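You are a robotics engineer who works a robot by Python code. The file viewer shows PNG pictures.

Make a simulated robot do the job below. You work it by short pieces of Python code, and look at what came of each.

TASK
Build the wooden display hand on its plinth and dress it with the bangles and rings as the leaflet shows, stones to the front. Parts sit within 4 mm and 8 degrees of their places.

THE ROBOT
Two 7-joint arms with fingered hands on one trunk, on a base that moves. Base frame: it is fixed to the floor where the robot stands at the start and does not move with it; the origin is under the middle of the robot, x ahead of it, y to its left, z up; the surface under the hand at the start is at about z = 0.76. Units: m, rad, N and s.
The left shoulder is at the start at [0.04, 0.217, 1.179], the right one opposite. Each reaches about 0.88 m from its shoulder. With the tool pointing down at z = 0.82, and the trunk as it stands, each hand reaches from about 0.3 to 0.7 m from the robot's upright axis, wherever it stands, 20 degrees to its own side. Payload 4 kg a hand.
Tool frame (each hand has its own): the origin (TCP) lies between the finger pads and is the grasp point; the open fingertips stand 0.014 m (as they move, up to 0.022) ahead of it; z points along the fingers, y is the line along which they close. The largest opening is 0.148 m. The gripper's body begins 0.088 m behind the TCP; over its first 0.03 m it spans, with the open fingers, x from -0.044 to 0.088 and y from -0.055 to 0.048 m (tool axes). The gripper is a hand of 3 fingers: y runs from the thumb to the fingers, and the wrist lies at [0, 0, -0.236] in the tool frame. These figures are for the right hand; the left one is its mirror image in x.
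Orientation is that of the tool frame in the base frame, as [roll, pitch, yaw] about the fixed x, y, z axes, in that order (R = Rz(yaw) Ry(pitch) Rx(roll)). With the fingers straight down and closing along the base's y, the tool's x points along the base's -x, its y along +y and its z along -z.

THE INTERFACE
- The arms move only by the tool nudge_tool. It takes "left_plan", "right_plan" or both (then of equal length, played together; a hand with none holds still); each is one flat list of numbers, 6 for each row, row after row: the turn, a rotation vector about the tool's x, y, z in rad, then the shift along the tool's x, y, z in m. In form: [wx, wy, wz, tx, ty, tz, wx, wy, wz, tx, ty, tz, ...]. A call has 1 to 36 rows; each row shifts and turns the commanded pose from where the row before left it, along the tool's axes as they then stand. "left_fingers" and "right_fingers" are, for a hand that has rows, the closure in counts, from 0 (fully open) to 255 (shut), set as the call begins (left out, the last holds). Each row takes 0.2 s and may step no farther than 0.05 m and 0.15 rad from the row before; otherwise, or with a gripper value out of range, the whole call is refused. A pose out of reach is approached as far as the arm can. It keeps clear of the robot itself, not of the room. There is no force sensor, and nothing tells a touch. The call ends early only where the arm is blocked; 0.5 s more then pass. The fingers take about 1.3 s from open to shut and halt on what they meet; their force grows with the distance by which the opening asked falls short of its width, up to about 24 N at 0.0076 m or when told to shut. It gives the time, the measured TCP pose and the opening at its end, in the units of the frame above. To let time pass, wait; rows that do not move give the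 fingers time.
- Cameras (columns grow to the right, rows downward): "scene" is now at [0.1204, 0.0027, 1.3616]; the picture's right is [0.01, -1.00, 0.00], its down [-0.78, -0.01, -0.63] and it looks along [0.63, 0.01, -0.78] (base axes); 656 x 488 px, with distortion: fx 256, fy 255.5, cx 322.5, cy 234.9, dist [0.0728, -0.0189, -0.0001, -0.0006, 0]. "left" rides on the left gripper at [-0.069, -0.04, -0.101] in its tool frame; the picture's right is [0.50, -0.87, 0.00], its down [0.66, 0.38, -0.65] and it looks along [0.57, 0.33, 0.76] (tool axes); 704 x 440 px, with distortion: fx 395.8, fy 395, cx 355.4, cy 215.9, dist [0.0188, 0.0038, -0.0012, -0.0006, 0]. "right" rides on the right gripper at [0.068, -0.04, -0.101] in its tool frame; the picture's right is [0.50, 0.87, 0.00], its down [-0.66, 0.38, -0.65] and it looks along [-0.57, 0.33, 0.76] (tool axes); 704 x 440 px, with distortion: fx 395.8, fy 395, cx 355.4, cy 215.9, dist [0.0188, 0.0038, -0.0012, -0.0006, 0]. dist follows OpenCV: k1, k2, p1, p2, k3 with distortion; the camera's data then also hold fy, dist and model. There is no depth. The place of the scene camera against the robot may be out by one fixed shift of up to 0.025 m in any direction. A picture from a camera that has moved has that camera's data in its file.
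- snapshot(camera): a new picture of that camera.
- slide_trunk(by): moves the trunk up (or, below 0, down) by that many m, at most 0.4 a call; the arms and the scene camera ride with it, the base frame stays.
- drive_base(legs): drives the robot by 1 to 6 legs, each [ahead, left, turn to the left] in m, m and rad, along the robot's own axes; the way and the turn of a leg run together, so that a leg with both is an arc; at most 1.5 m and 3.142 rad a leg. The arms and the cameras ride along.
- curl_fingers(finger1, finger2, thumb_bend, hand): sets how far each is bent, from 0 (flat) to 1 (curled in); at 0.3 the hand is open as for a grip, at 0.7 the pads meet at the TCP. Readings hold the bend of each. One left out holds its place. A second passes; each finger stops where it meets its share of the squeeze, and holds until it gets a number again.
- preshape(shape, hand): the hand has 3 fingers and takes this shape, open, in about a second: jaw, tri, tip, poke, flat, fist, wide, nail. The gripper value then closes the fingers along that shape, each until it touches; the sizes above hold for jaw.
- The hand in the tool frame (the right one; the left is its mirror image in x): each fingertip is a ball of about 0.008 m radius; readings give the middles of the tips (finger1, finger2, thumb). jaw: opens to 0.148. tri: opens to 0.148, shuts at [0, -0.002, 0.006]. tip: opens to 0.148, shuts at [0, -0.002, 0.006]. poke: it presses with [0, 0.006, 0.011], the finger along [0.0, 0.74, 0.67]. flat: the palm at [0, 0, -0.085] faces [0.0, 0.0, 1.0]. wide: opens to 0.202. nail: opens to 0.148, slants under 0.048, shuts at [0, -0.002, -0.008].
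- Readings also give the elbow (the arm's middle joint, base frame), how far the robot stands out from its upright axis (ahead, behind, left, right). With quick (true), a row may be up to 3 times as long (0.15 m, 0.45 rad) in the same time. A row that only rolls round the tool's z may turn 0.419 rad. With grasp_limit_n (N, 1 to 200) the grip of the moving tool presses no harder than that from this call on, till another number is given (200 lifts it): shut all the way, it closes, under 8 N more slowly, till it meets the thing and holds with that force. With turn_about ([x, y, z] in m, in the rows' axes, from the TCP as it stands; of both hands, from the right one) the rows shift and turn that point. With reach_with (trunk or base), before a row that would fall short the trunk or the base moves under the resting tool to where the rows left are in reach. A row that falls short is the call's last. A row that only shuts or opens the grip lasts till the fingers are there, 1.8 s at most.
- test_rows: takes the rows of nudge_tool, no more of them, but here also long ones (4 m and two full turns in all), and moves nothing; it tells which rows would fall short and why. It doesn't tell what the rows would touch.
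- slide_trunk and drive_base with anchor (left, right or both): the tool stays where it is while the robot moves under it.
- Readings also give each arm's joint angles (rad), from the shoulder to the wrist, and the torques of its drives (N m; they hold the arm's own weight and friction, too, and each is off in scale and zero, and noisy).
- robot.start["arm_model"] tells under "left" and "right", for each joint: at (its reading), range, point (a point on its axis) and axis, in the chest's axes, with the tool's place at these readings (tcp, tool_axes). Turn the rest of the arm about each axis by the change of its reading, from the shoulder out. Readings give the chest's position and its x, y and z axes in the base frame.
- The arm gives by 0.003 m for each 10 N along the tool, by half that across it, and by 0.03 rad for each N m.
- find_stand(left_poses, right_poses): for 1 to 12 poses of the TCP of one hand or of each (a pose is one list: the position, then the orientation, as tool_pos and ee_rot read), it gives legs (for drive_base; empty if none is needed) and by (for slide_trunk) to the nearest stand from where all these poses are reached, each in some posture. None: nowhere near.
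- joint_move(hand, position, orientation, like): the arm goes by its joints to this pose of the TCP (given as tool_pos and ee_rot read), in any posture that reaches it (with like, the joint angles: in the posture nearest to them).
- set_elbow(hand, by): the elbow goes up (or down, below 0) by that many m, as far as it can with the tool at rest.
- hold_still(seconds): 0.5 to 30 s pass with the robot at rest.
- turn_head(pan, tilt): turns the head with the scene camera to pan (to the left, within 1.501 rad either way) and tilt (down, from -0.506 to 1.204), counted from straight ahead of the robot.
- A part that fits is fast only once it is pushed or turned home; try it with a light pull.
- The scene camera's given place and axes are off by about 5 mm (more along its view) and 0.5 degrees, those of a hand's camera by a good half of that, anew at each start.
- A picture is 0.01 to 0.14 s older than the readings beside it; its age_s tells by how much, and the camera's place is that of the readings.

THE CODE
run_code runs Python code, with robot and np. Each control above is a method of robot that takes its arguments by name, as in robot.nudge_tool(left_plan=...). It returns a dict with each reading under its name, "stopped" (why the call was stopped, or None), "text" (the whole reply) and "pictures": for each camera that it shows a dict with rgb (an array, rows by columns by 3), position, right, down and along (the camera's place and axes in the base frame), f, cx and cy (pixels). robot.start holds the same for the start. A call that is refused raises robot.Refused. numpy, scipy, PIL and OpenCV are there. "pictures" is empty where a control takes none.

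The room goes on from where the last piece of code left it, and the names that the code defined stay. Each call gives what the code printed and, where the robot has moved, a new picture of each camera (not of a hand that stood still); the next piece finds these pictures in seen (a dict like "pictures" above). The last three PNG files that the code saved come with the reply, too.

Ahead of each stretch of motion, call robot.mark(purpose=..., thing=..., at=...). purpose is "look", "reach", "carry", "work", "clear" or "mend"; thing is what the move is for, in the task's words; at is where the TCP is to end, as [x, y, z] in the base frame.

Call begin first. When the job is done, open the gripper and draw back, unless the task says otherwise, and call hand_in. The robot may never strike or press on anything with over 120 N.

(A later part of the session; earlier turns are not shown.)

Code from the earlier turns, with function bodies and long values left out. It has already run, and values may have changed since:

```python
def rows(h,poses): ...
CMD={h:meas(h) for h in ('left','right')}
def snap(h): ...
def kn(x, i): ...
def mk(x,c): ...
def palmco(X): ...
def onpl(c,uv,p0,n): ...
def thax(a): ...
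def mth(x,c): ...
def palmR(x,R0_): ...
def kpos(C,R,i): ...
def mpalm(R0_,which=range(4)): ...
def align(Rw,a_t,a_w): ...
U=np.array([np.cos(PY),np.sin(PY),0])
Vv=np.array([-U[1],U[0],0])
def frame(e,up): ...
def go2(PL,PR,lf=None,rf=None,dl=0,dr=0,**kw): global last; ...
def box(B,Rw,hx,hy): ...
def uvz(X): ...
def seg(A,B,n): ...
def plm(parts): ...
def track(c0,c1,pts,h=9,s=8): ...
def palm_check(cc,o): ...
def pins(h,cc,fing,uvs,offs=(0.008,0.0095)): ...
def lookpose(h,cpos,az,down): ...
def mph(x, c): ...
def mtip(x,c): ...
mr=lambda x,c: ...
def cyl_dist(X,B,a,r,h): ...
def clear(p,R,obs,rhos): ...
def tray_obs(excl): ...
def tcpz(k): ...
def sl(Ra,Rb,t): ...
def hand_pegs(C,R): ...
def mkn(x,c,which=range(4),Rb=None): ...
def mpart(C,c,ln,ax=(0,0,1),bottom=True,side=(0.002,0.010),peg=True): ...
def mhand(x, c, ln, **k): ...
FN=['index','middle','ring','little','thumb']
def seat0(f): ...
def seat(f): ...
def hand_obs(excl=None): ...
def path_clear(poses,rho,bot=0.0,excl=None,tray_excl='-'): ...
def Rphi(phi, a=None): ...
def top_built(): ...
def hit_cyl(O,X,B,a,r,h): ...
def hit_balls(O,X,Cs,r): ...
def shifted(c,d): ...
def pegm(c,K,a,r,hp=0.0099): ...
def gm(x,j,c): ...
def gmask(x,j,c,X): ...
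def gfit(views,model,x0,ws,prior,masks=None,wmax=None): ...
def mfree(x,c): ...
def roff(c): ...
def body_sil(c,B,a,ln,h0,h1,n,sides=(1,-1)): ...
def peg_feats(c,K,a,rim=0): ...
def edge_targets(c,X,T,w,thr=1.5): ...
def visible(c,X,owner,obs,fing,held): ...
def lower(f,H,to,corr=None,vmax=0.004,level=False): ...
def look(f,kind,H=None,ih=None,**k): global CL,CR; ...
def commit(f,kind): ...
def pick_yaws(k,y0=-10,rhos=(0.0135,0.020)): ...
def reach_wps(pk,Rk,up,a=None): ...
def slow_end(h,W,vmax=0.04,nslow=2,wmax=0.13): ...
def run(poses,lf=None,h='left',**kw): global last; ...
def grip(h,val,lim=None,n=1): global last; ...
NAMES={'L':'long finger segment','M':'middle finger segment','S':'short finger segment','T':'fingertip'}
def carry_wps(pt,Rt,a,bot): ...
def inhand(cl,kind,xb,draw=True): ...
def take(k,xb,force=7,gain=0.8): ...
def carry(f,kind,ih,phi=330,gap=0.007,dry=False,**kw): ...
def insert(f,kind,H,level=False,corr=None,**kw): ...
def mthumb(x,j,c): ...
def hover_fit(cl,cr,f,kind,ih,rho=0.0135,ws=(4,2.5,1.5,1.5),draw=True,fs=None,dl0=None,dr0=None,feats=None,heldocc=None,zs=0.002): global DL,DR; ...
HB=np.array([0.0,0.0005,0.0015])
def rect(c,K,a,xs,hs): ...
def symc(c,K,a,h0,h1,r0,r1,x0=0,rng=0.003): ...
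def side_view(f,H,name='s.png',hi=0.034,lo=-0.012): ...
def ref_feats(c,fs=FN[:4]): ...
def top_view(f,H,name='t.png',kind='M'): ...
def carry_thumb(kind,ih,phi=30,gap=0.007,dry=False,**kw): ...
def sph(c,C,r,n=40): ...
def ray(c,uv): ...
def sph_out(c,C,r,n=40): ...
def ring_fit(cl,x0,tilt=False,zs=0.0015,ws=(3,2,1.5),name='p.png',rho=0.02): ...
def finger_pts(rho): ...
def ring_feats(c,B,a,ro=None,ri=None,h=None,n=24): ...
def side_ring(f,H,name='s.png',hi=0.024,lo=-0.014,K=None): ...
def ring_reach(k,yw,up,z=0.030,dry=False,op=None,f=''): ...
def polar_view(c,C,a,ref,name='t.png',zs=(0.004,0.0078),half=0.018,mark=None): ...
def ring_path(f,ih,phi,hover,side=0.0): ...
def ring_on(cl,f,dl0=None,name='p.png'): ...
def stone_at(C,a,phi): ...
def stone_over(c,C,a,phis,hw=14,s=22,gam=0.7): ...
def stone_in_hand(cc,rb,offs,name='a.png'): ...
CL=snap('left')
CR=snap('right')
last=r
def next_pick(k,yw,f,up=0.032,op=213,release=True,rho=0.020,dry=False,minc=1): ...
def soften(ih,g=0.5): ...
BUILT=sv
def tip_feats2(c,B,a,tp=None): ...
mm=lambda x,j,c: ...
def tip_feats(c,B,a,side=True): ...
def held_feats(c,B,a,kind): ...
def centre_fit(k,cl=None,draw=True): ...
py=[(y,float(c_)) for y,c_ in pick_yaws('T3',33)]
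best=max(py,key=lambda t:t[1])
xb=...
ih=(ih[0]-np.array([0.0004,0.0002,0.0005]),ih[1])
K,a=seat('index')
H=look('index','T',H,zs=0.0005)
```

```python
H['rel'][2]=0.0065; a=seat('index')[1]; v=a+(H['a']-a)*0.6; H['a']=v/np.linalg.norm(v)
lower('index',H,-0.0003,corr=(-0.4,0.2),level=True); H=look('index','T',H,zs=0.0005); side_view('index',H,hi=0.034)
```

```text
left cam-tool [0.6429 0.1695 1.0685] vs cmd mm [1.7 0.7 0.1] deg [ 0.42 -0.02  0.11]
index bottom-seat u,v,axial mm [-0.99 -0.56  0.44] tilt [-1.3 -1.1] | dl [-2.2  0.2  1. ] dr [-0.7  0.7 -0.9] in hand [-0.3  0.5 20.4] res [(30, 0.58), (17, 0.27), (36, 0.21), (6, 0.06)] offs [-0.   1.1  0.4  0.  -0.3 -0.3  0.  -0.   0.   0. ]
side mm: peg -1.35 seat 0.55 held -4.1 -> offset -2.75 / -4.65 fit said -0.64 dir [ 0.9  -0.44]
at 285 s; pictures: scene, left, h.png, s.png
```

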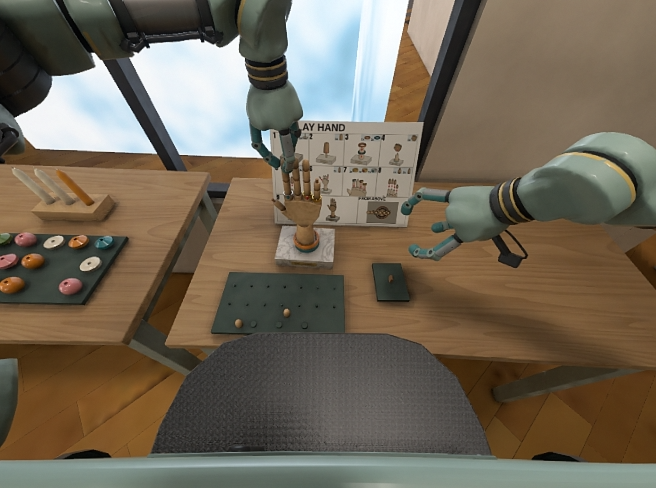

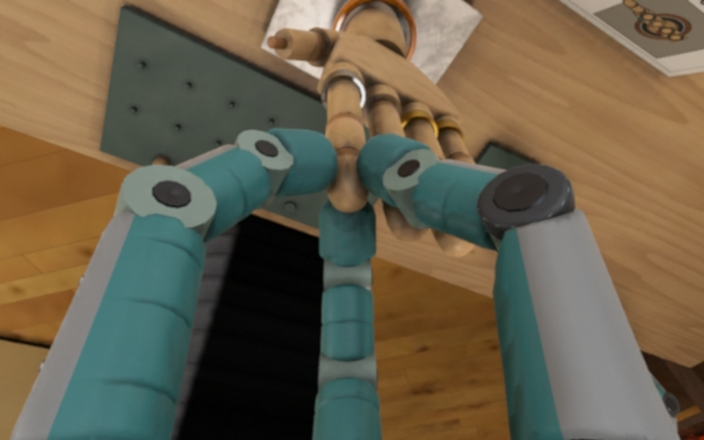

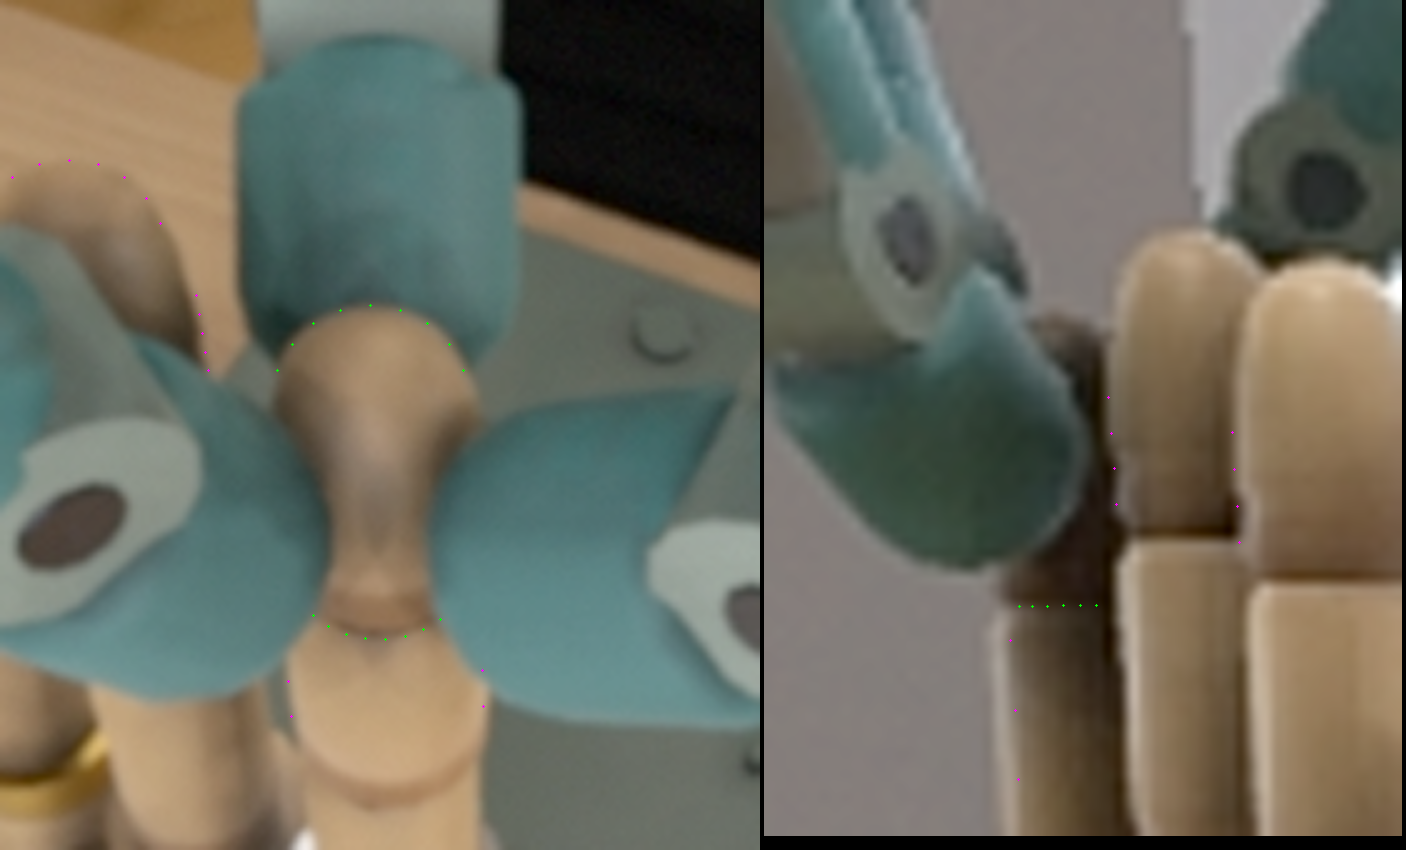

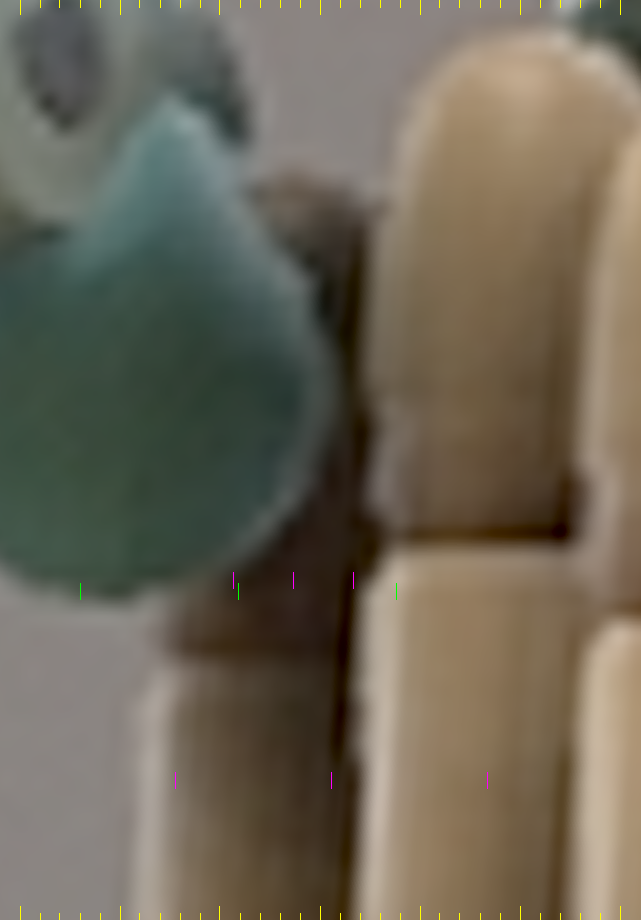

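```python
commit('index','T')
xb=next_pick('T4',-5,'little',up=0.046)
```

```text
clear [(4, 'middle'), (44, 'middle'), (1000, ''), (176, 'observer')] 17
w 0.0238 [[-0.017, 0.0096, 0.0066], [0.0175, 0.0095, 0.0057], [-0.0001, -0.0204, 0.0065]] t 286.1
left cam-tool [0.4424 0.1964 0.7922] vs cmd mm [ 2.   1.2 -0.1] deg [ 0.1  -0.1   0.18]
T4 bottom in tool mm [-0.19 -2.06 19.47] expected [ 1.5 -0.5 19.5] [0.23]
at 290 s; pictures: scene, left, p.png
```

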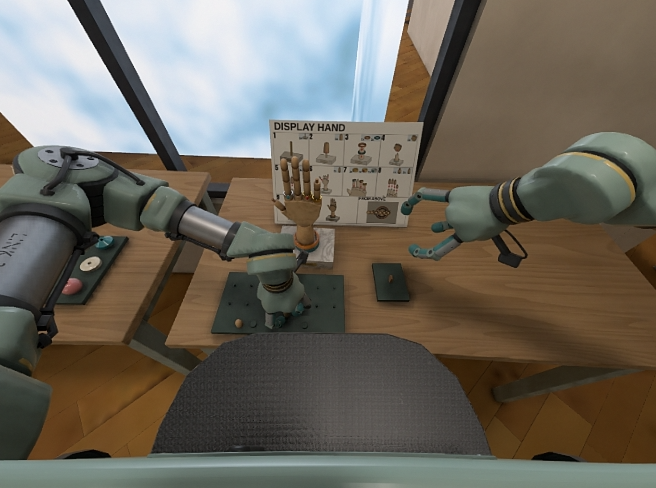

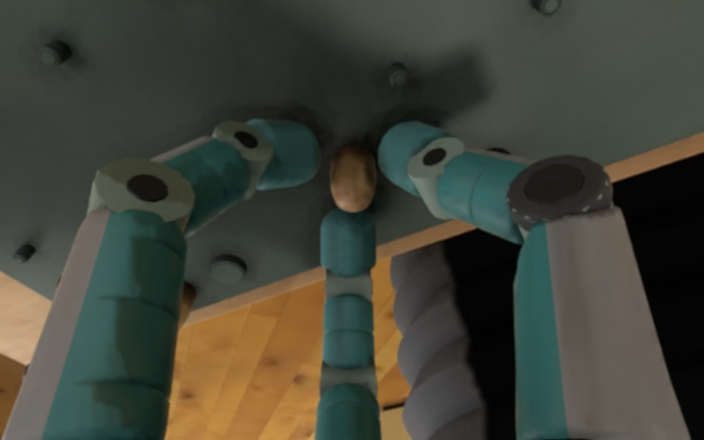

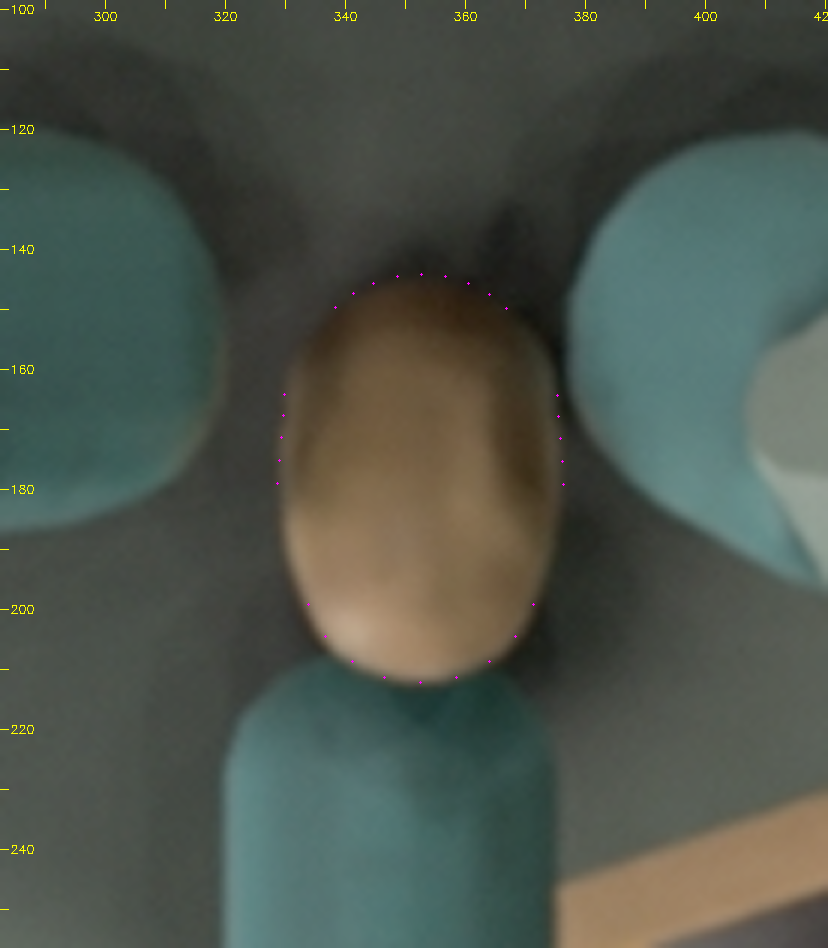

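```python
ih=soften(take('T4',xb),0.3); ih=(ih[0]-np.array([0.0004,0.0002,0.0005]),ih[1]); print(ih)
f='little'; K,a=seat(f); Rt=align(Rphi(331,a),ih[1],a); pt=K+a*0.017-Rt@ih[0]-HB-0.001*U-0.0008*Vv
p0,R0_=CMD['left']; v0=p0+[0,0,0.03]; v2=pt-0.03*U-0.035*Vv+[0,0,0.012]; v1=p0+(v2-p0)*0.35; v1[2]=v2[2]-0.05
W=[(v0,R0_,0.012),(v1,sl(R0_,Rt,0.7),0.07),(v2,Rt,0.025),(pt-0.016*Vv+a*0.009,Rt,0.008),(pt-0.005*Vv+a*0.004,Rt,0.002),(pt,Rt)]
Pp=slow_end('left',W); cl_=path_clear([CMD['left']]+Pp,0.0135,ih[0][2],f,tray_excl='x'); print(cl_,len(Pp))
t=robot.test_rows(left_plan=rows('left',Pp))['text']; print(t)
if 'every row' in t and min(c_[0] for c_ in cl_)>1 and np.abs(ih[1][:2]).max()<0.03:
    robot.mark(purpose='carry',thing=NAMES['T']+' onto the little finger',at=(pt-a*0.017).tolist())
    run(Pp); H=look(f,'T',ih=ih,zs=0.0005); side_view(f,H,hi=0.044); top_view(f,H,kind='T')
```

```text
w 0.0135 [[-0.0121, 0.0069, 0.0055], [0.0119, 0.0071, 0.0055], [-0.0001, -0.0127, 0.0052]] t 291.9
in hand bottom [-0.17  0.45 19.51] tilt [-0.3 -2.1] [0.35]
(array([-0.0006,  0.0001,  0.019 ]), array([-0.0017, -0.0108, -0.9999]))
[(2, 'ring'), (47, 'ring'), (6, 'ring'), (100, 'observer')] 15
every row is in reach
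left fingertips at the last pose, as now bent (base frame): [[0.644, 0.107, 1.048], [0.621, 0.112, 1.048], [0.63, 0.09, 1.048]]
left cam-tool [0.6314 0.1041 1.0502] vs cmd mm [ 2.2  0.8 -2.3] deg [0.34 0.   0.01]
little bottom-seat u,v,axial mm [-1.48  0.05 15.32] tilt [0.6 0.1] | dl [-1.3 -0.6  3.9] dr [-0.7  0.8 -0.5] in hand [ 0.7  0.3 20.8] res [(58, 0.38), (17, 0.19), (25, 0.42), (10, 0.08)] offs [-1.2  0.5  0.2  0.5  0.  -0.2 -0.  -0.6  0.   0. ]
side mm: peg 0.55 seat 0.3 held -0.55 -> offset -1.1 / -0.85 fit said -1.3 dir [ 0.86 -0.51]
top view: right dir [0.51 0.86] fit lateral -0.71 fit away 1.3 (16.7 px per mm)
at 295 s; pictures: scene, left, h.png, s.png, t.png
```

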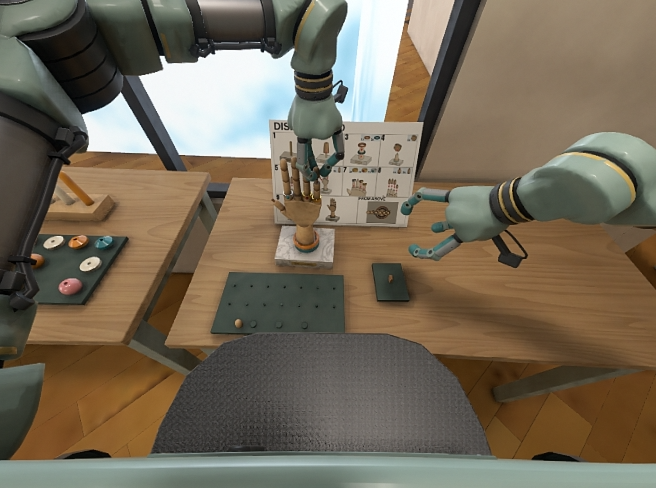

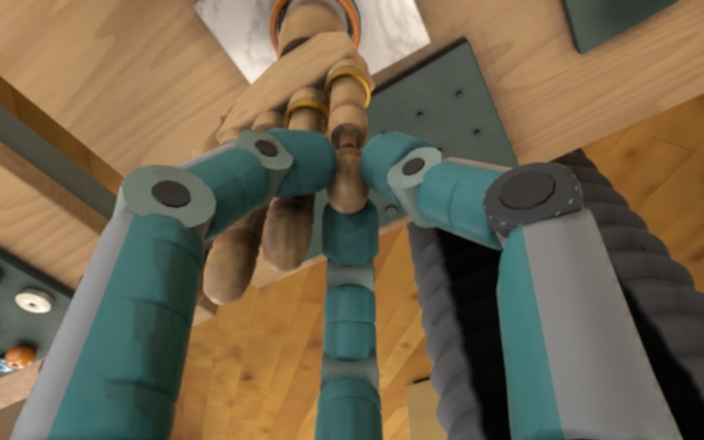

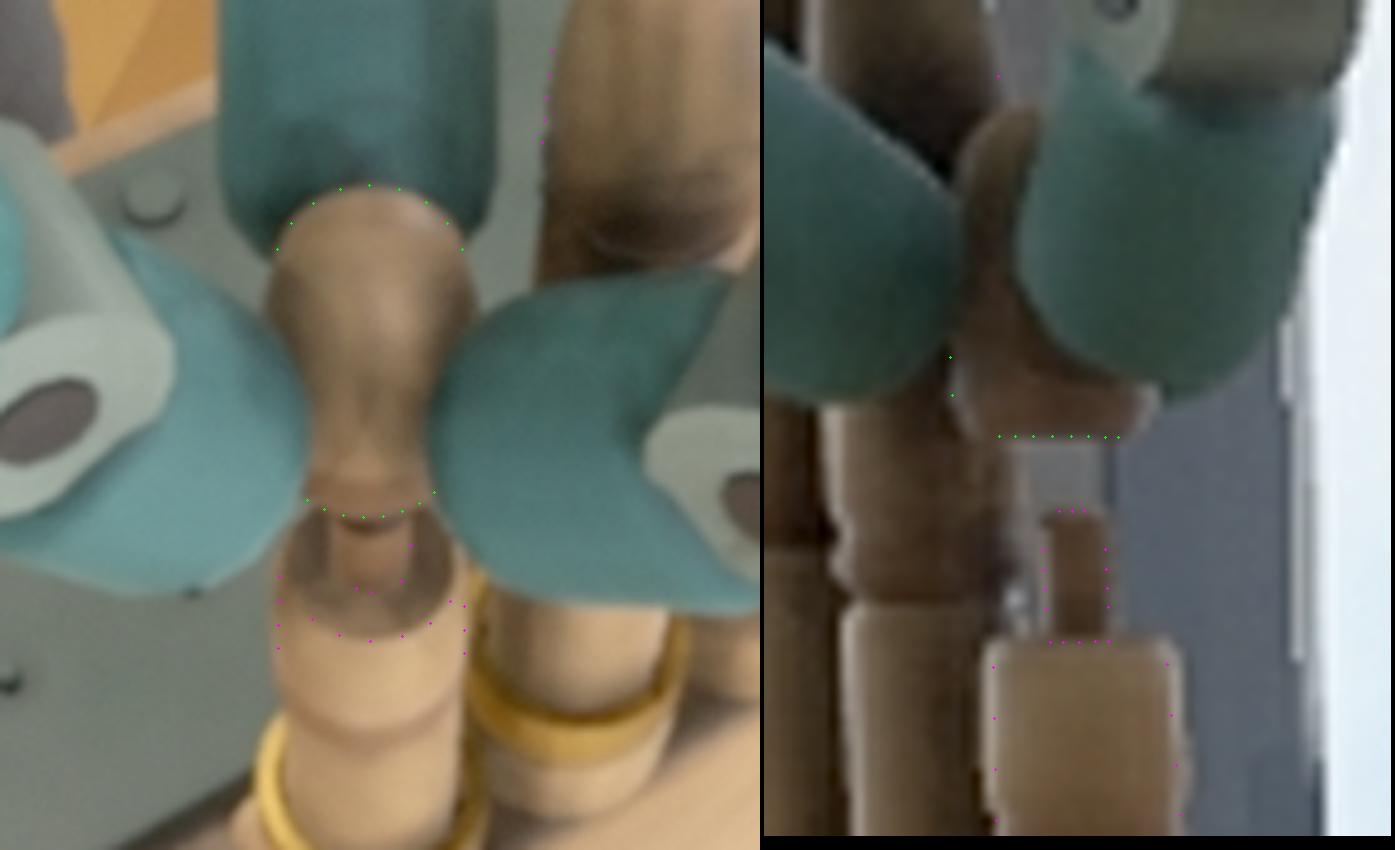

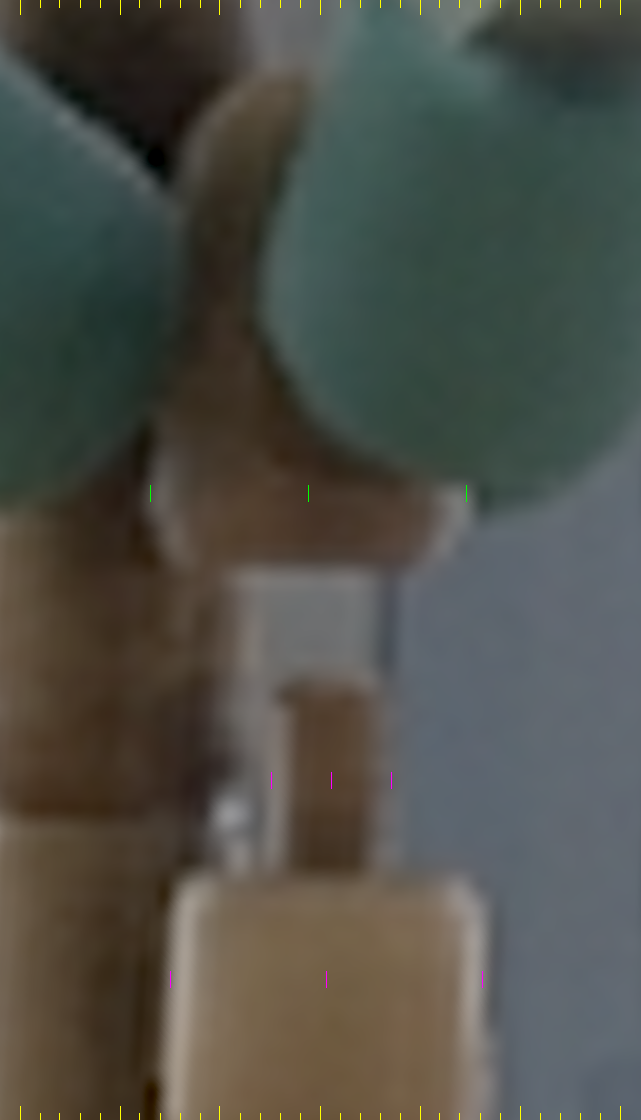

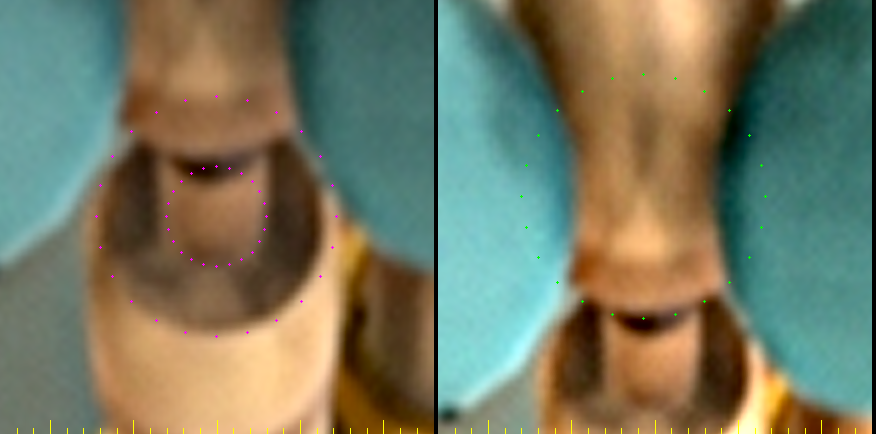

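```python
H,ok=insert('little','T',H,corr=(-1.1,0.15),zs=0.0005); print(ok); side_view('little',H,hi=0.034)
```

```text
left cam-tool [0.6325 0.1038 1.0412] vs cmd mm [ 2.1  0.9 -1.8] deg [ 0.34 -0.1  -0.07]
little bottom-seat u,v,axial mm [0.32 0.02 6.02] tilt [0.1 0.2] | dl [-0.9 -0.5  3.6] dr [-0.6  1.1 -0.6] in hand [ 0.5  0.2 20.8] res [(52, 0.3), (16, 0.21), (24, 0.42), (8, 0.13)] offs [ 0.1 -0.2  0.1  1.  -0.1  0.3 -0.2 -0.6  0.   0. ]
left cam-tool [0.6326 0.1039 1.0342] vs cmd mm [ 2.3  1.1 -2. ] deg [ 0.35 -0.04  0.07]
little bottom-seat u,v,axial mm [ 2.34 -2.78 -2.63] tilt [-2.3  2. ] | dl [ 0.1 -2.3  1.7] dr [-0.2  0.8  0.2] in hand [-0.2 -0.5 20.5] res [(33, 0.41), (15, 0.17), (16, 0.22), (3, 0.14)] offs [-0.9  0.1  0.6  0.3 -0.1 -0.3 -0.2  0.1  0.   0. ]
True
side mm: peg -3.0 seat -0.15 held 0.41 -> offset 3.41 / 0.56 fit said 3.43 dir [ 0.86 -0.51]
at 298 s; pictures: scene, left, h.png, s.png
```

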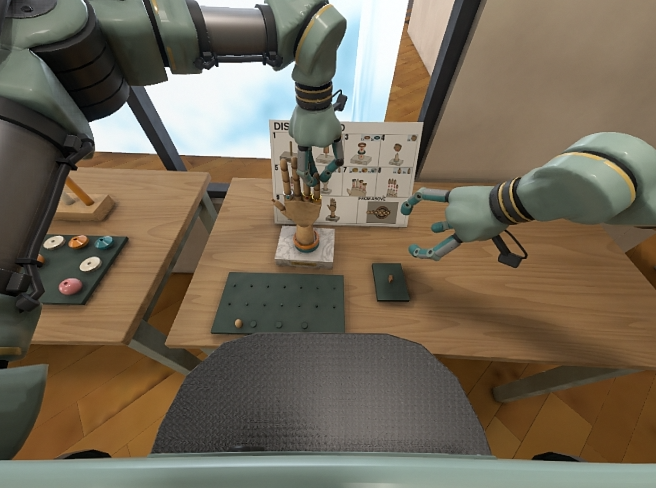

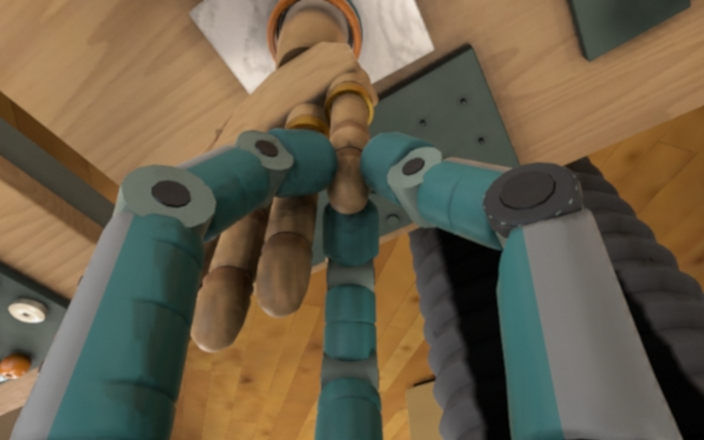

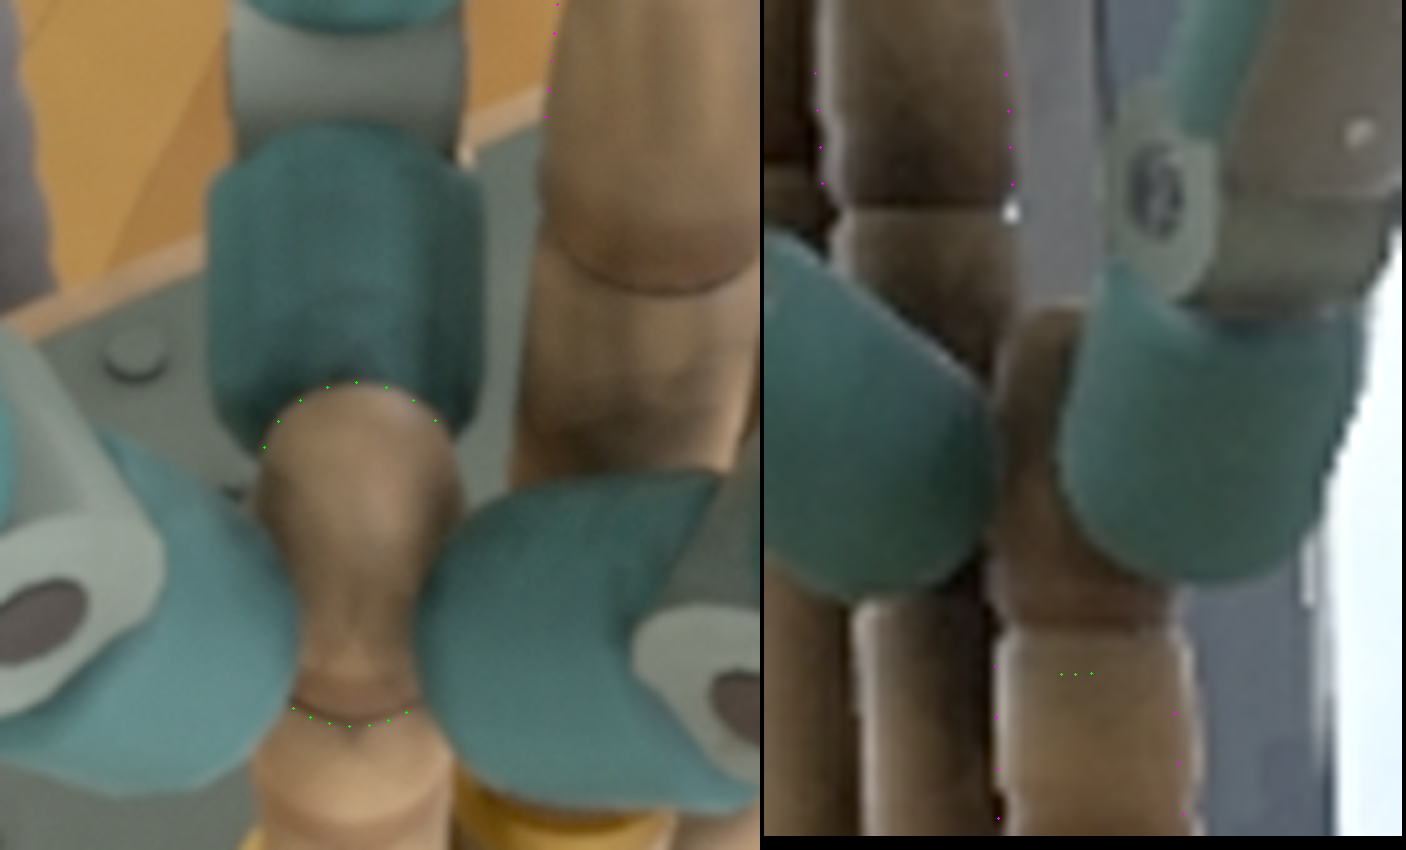

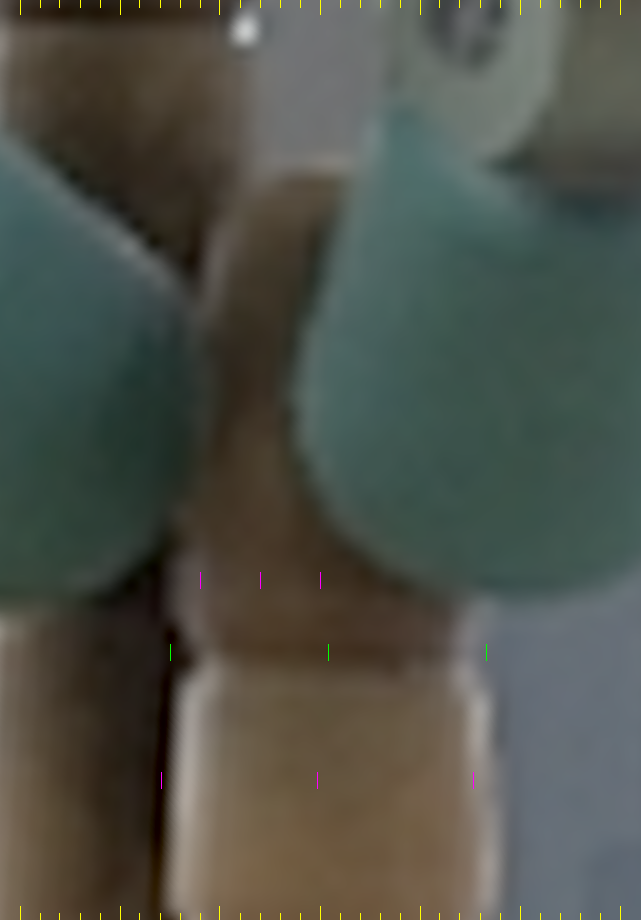

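```python
commit('little','T')
for up in (0.070,0.080): next_pick('T5',50,'thumb',up=up,dry=True)
xb=next_pick('T5',50,'thumb',up=0.078,minc=2)
```

```text
clear [(5, 'ring'), (72, 'ring'), (1000, ''), (130, 'observer')] 18
every row is in reach
left fingertips at the last pose, as now bent (base frame): [[0.433, 0.318, 0.789], [0.417, 0.3, 0.789], [0.439, 0.297, 0.788]]
clear [(5, 'ring'), (72, 'ring'), (1000, ''), (130, 'observer')] 19
every row is in reach
left fingertips at the last pose, as now bent (base frame): [[0.433, 0.318, 0.788], [0.417, 0.3, 0.788], [0.44, 0.297, 0.788]]
clear [(5, 'ring'), (72, 'ring'), (1000, ''), (130, 'observer')] 19
w 0.0244 [[-0.0167, 0.0108, 0.0061], [0.0169, 0.0089, 0.0052], [-0.0003, -0.0196, 0.0061]] t 299.0
left cam-tool [0.4292 0.3052 0.7939] vs cmd mm [1.3 0.2 1.6] deg [ 0.01  0.09 -0.17]
T5 bottom in tool mm [ 1.17 -0.44 21.21] expected [ 0.   1.1 21.2] [0.2]
at 304 s; pictures: scene, left, p.png
```

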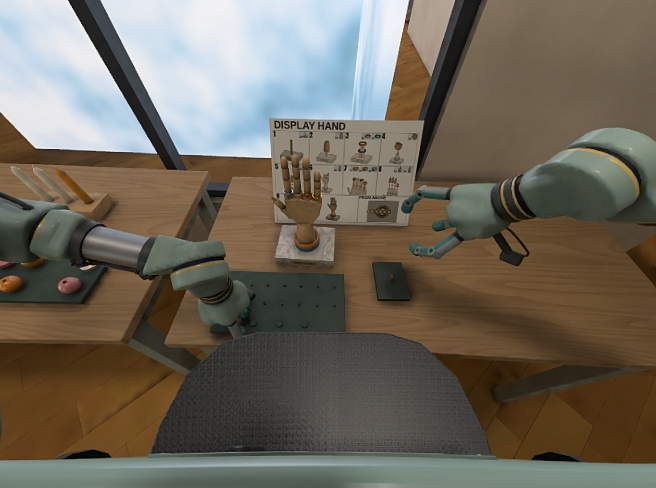

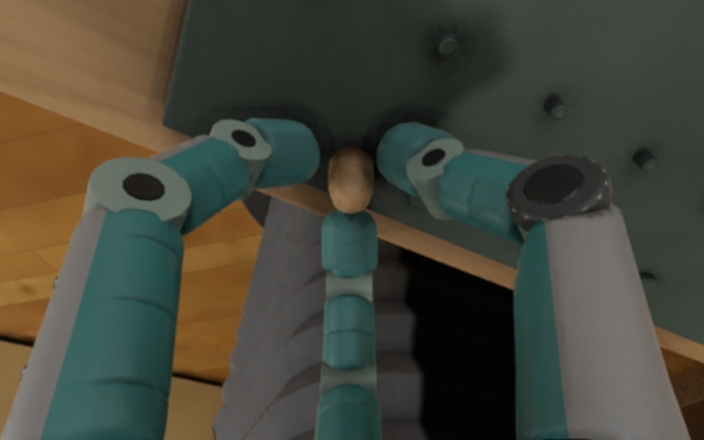

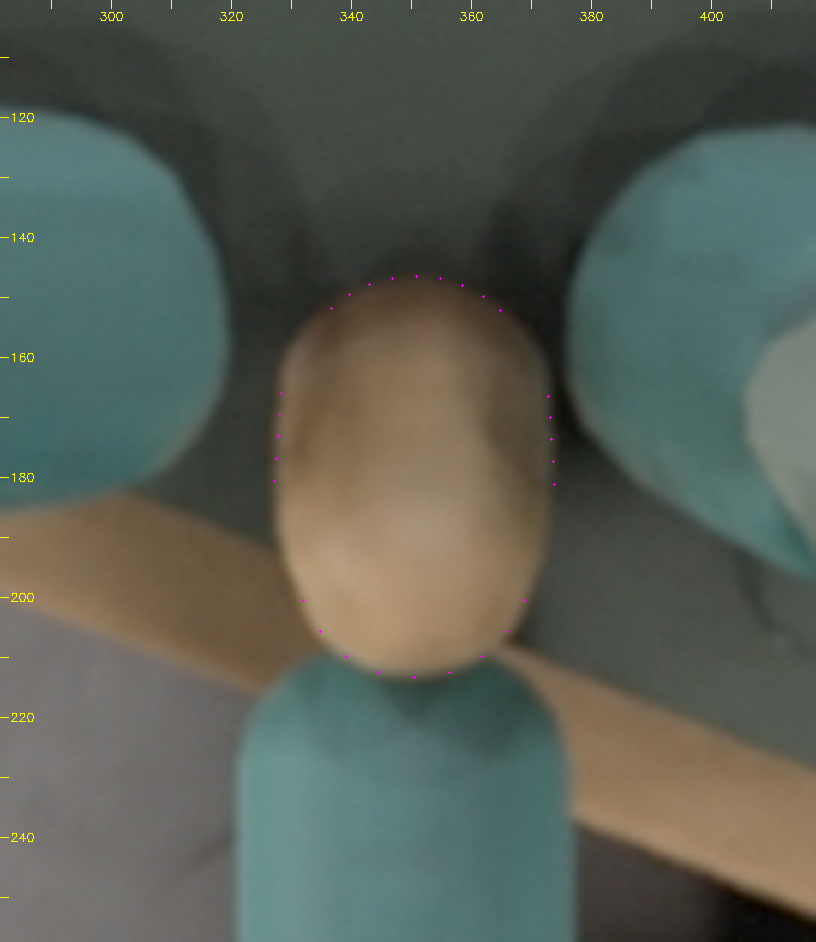

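```python
CSc1=seen['scene']; CRf=snap('right')
ih=soften(take('T5',xb*[0.65,0.65,0.985]),0.3); ih=(ih[0]-np.array([0.0003,0.0002,0.0003]),ih[1]); print(ih)
if np.abs(ih[1][:2]).max()<0.03:
    H=carry_thumb('T',ih,zs=0.0005)
    if H: side_view('thumb',H,hi=0.044); top_view('thumb',H,kind='T')
```

```text
w 0.0131 [[-0.0121, 0.007, 0.0052], [0.0109, 0.0068, 0.0049], [0.0001, -0.013, 0.0048]] t 305.1
in hand bottom [ 0.29  0.68 20.88] tilt [-0.8 -3.4] [0.35]
(array([-0.0001,  0.0001,  0.0206]), array([-0.0044, -0.0178, -0.9998]))
clear [(25, 'index ring'), (112, 'index'), (28, 'index ring'), (263, 'observer')] 13
left cam-tool [0.6534 0.2224 0.9831] vs cmd mm [ 1.  -0.4 -1.2] deg [0.13 0.09 0.18]
thumb bottom-seat u,v,axial mm [ 1.14 -0.32 13.5 ] tilt [ 1.6 -0.8] | dl [-0.3 -1.7  0.3] dr [-0.6  0.3 -0.5] in hand [-0.1  0.4 20.7] res [(24, 0.59), (15, 0.21), (35, 0.39), (8, 0.24)] offs [ 0.8 -0.1  0.  -0.  -0.2  0.1 -0.1 -0.  -0.3 -0.2]
side mm: peg 1.45 seat -2.75 held -1.89 -> offset -3.34 / 0.86 fit said 1.16 dir [ 0.9  -0.43]
top view: right dir [-0.48  0.88] fit lateral -0.83 fit away -0.85 (16.7 px per mm)
at 308 s; pictures: scene, left, h.png, s.png, t.png
```

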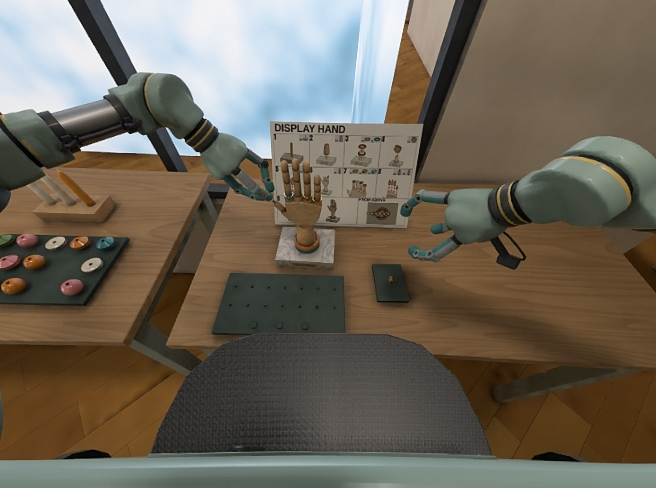

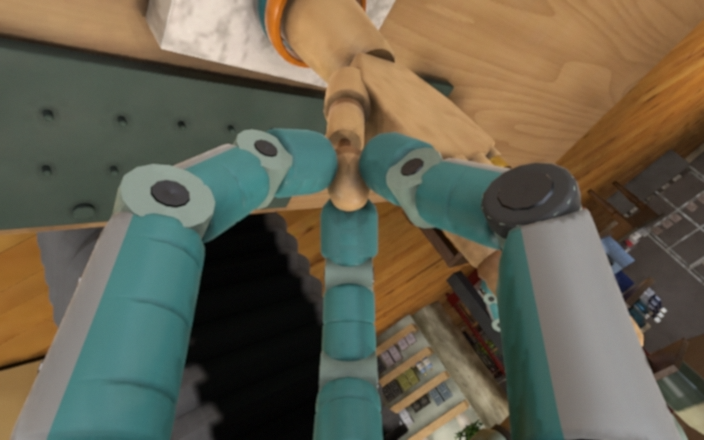

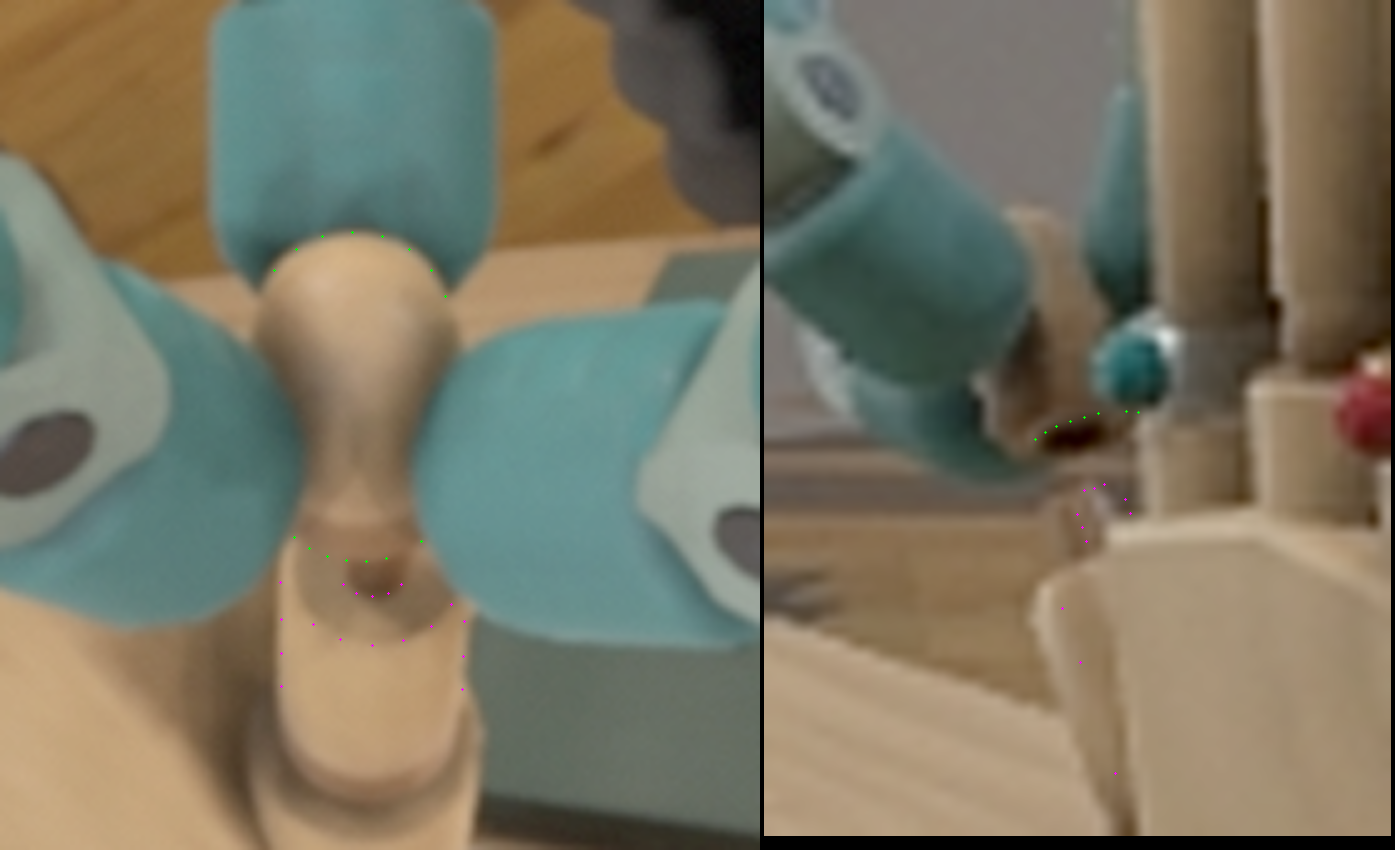

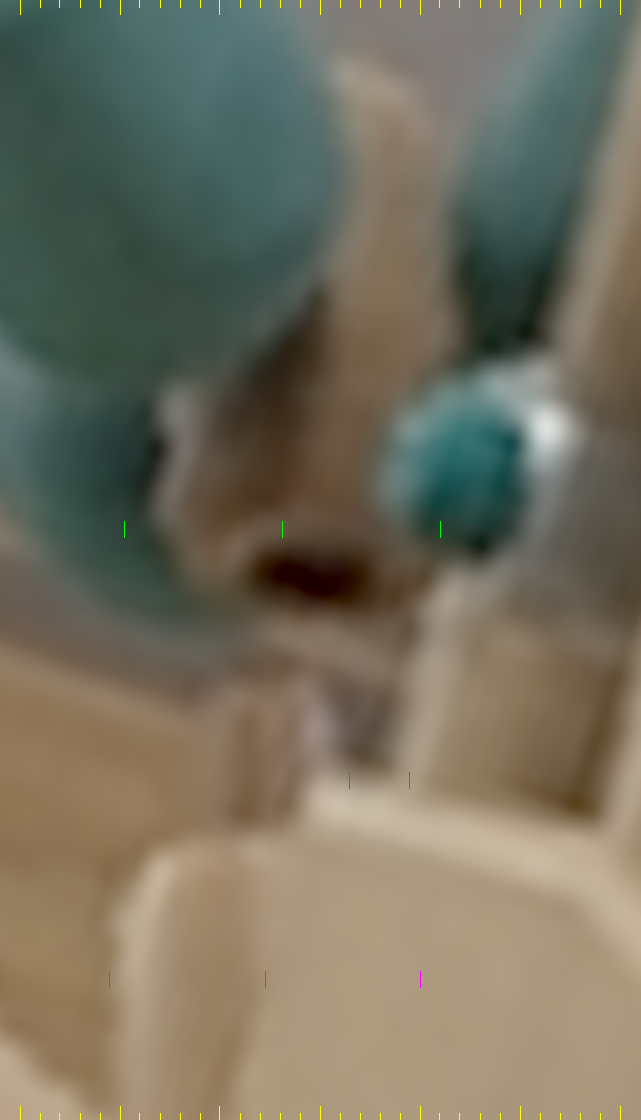

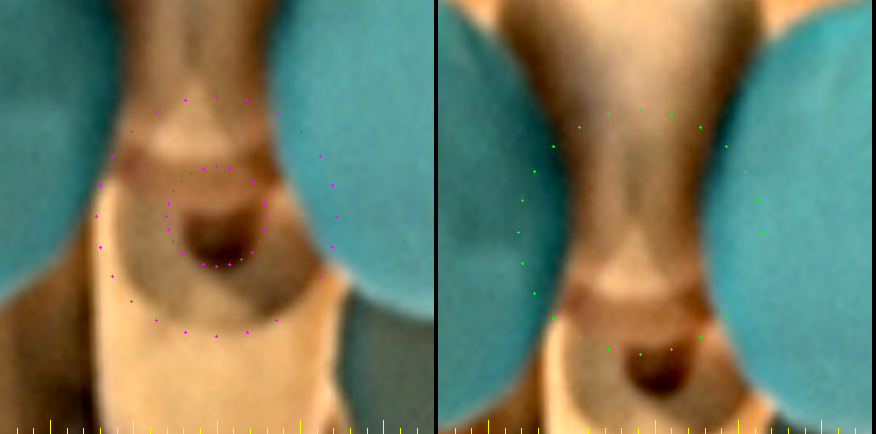

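```python
K,a=seat('thumb'); ev=np.cross(a,U); B0=BUILT['thumb'][0]['B'].copy()
BUILT['thumb'][0]['B']=B0-0.0023*U+0.0008*ev
H=hover_fit(CL,CR,'thumb','T',ih,fs=FN,zs=0.0005,dl0=np.array([-0.001,0.0005,0.0015]),dr0=np.array([-0.0006,0.001,-0.0006])); side_view('thumb',H,hi=0.044); top_view('thumb',H,kind='T')
```

```text
thumb bottom-seat u,v,axial mm [ 2.48  0.09 16.04] tilt [ 1.8 -1. ] | dl [-0.6  0.9  1.7] dr [ 0.3  0.8 -0.9] in hand [-0.1  0.4 20.8] res [(26, 0.25), (15, 0.17), (39, 0.35), (9, 0.74)] offs [-0.6  0.2  0.3 -0.1 -0.1 -0.   0.2 -0.1 -0.2 -0.1]
side mm: peg 0.1 seat -0.1 held 4.81 -> offset 4.71 / 4.91 fit said 2.2 dir [ 0.9  -0.43]
top view: right dir [-0.48  0.88] fit lateral -1.1 fit away -2.23 (16.7 px per mm)
at 308 s; pictures: h.png, s.png, t.png
```

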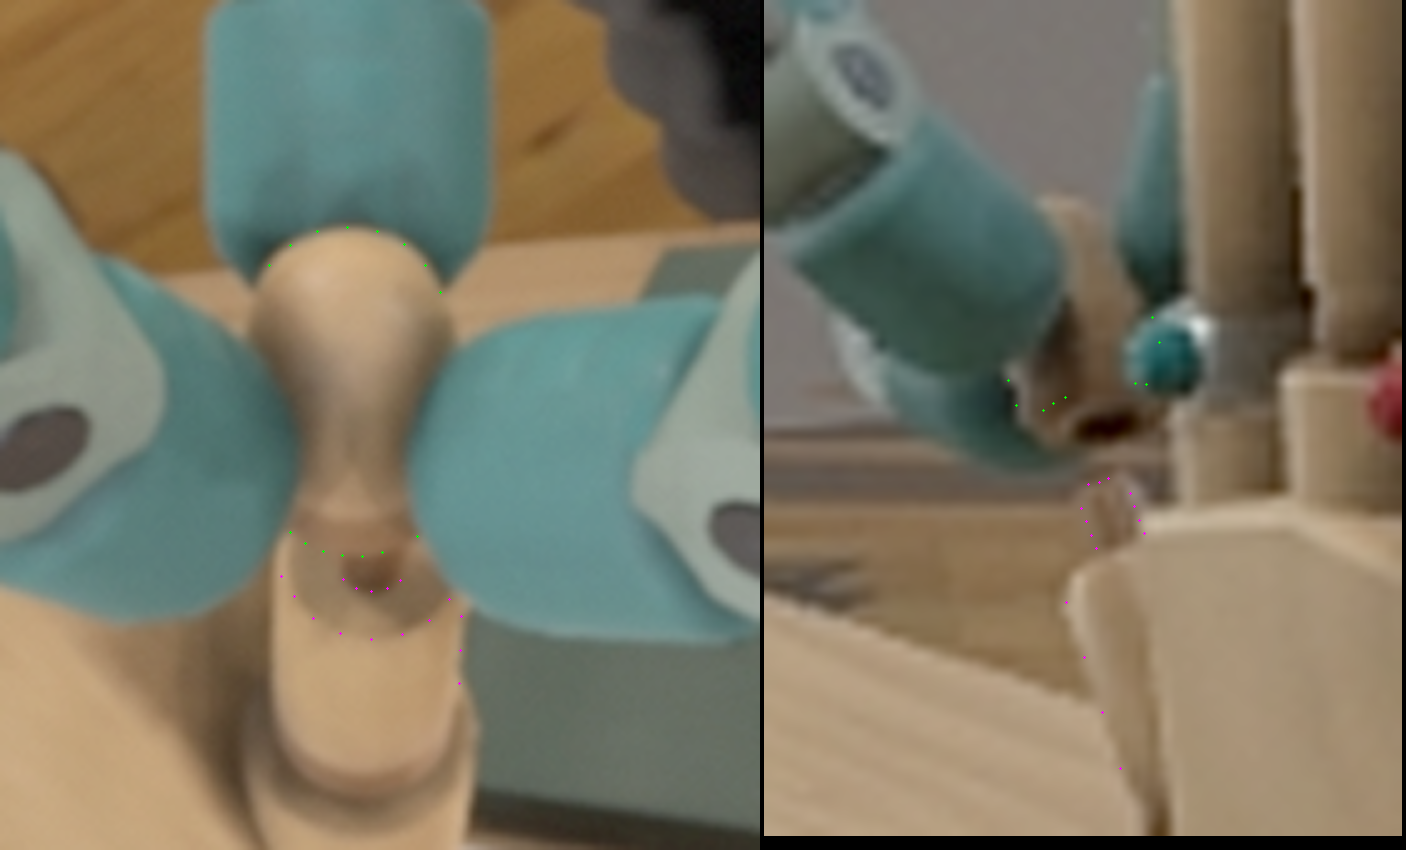

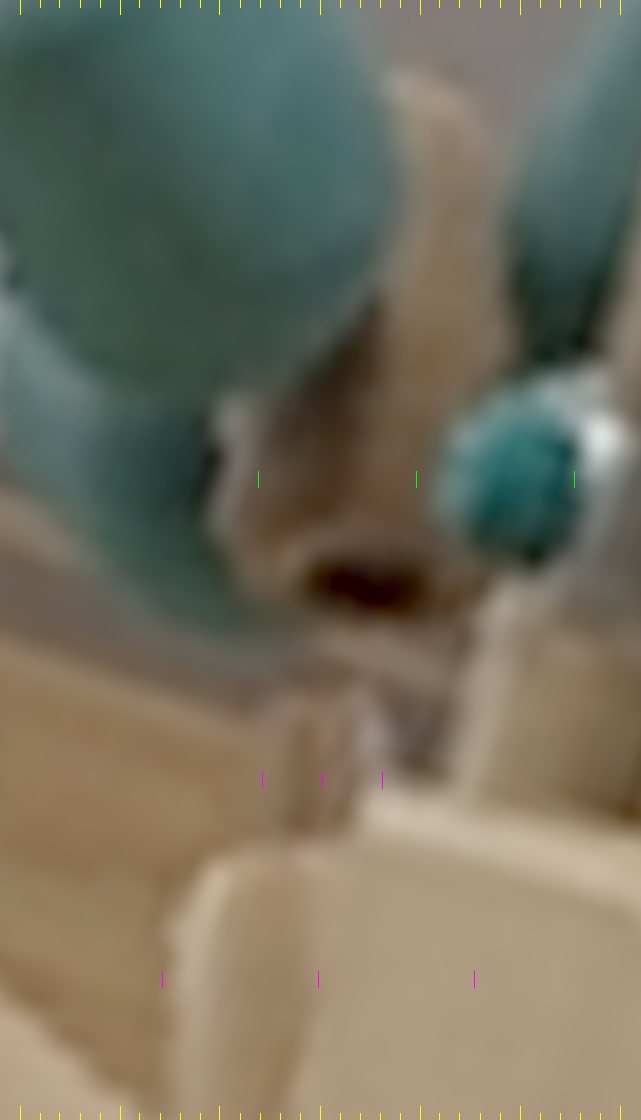

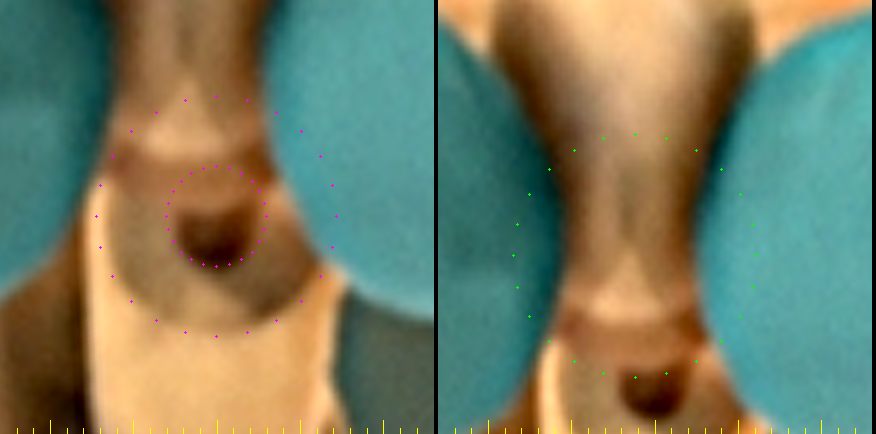

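```python
TK=dict(fs=FN,zs=0.0005,dl0=np.array([-0.001,0.0005,0.0015]),dr0=np.array([-0.0003,0.001,-0.0008]))
lower('thumb',H,0.0058,corr=(2.45,-0.05)); H=look('thumb','T',H,**TK); side_view('thumb',H,hi=0.034)
```

```text
left cam-tool [0.6504 0.2193 0.9755] vs cmd mm [ 1.3  1.8 -0.4] deg [0.14 0.04 0.15]
thumb bottom-seat u,v,axial mm [0.18 0.41 6.71] tilt [ 1.4 -0.9] | dl [-0.7 -0.2  1.5] dr [0.1 0.6 0.9] in hand [ 0.   0.4 21. ] res [(23, 0.27), (16, 0.26), (34, 0.31), (11, 0.38)] offs [ 1.8 -0.1  0.2 -0.  -0.2 -0.  -0.1  0.  -0.2  0.1]
side mm: peg -0.2 seat 0.2 held -0.43 -> offset -0.23 / -0.63 fit said -0.01 dir [ 0.9  -0.43]
at 309 s; pictures: scene, left, h.png, s.png
```

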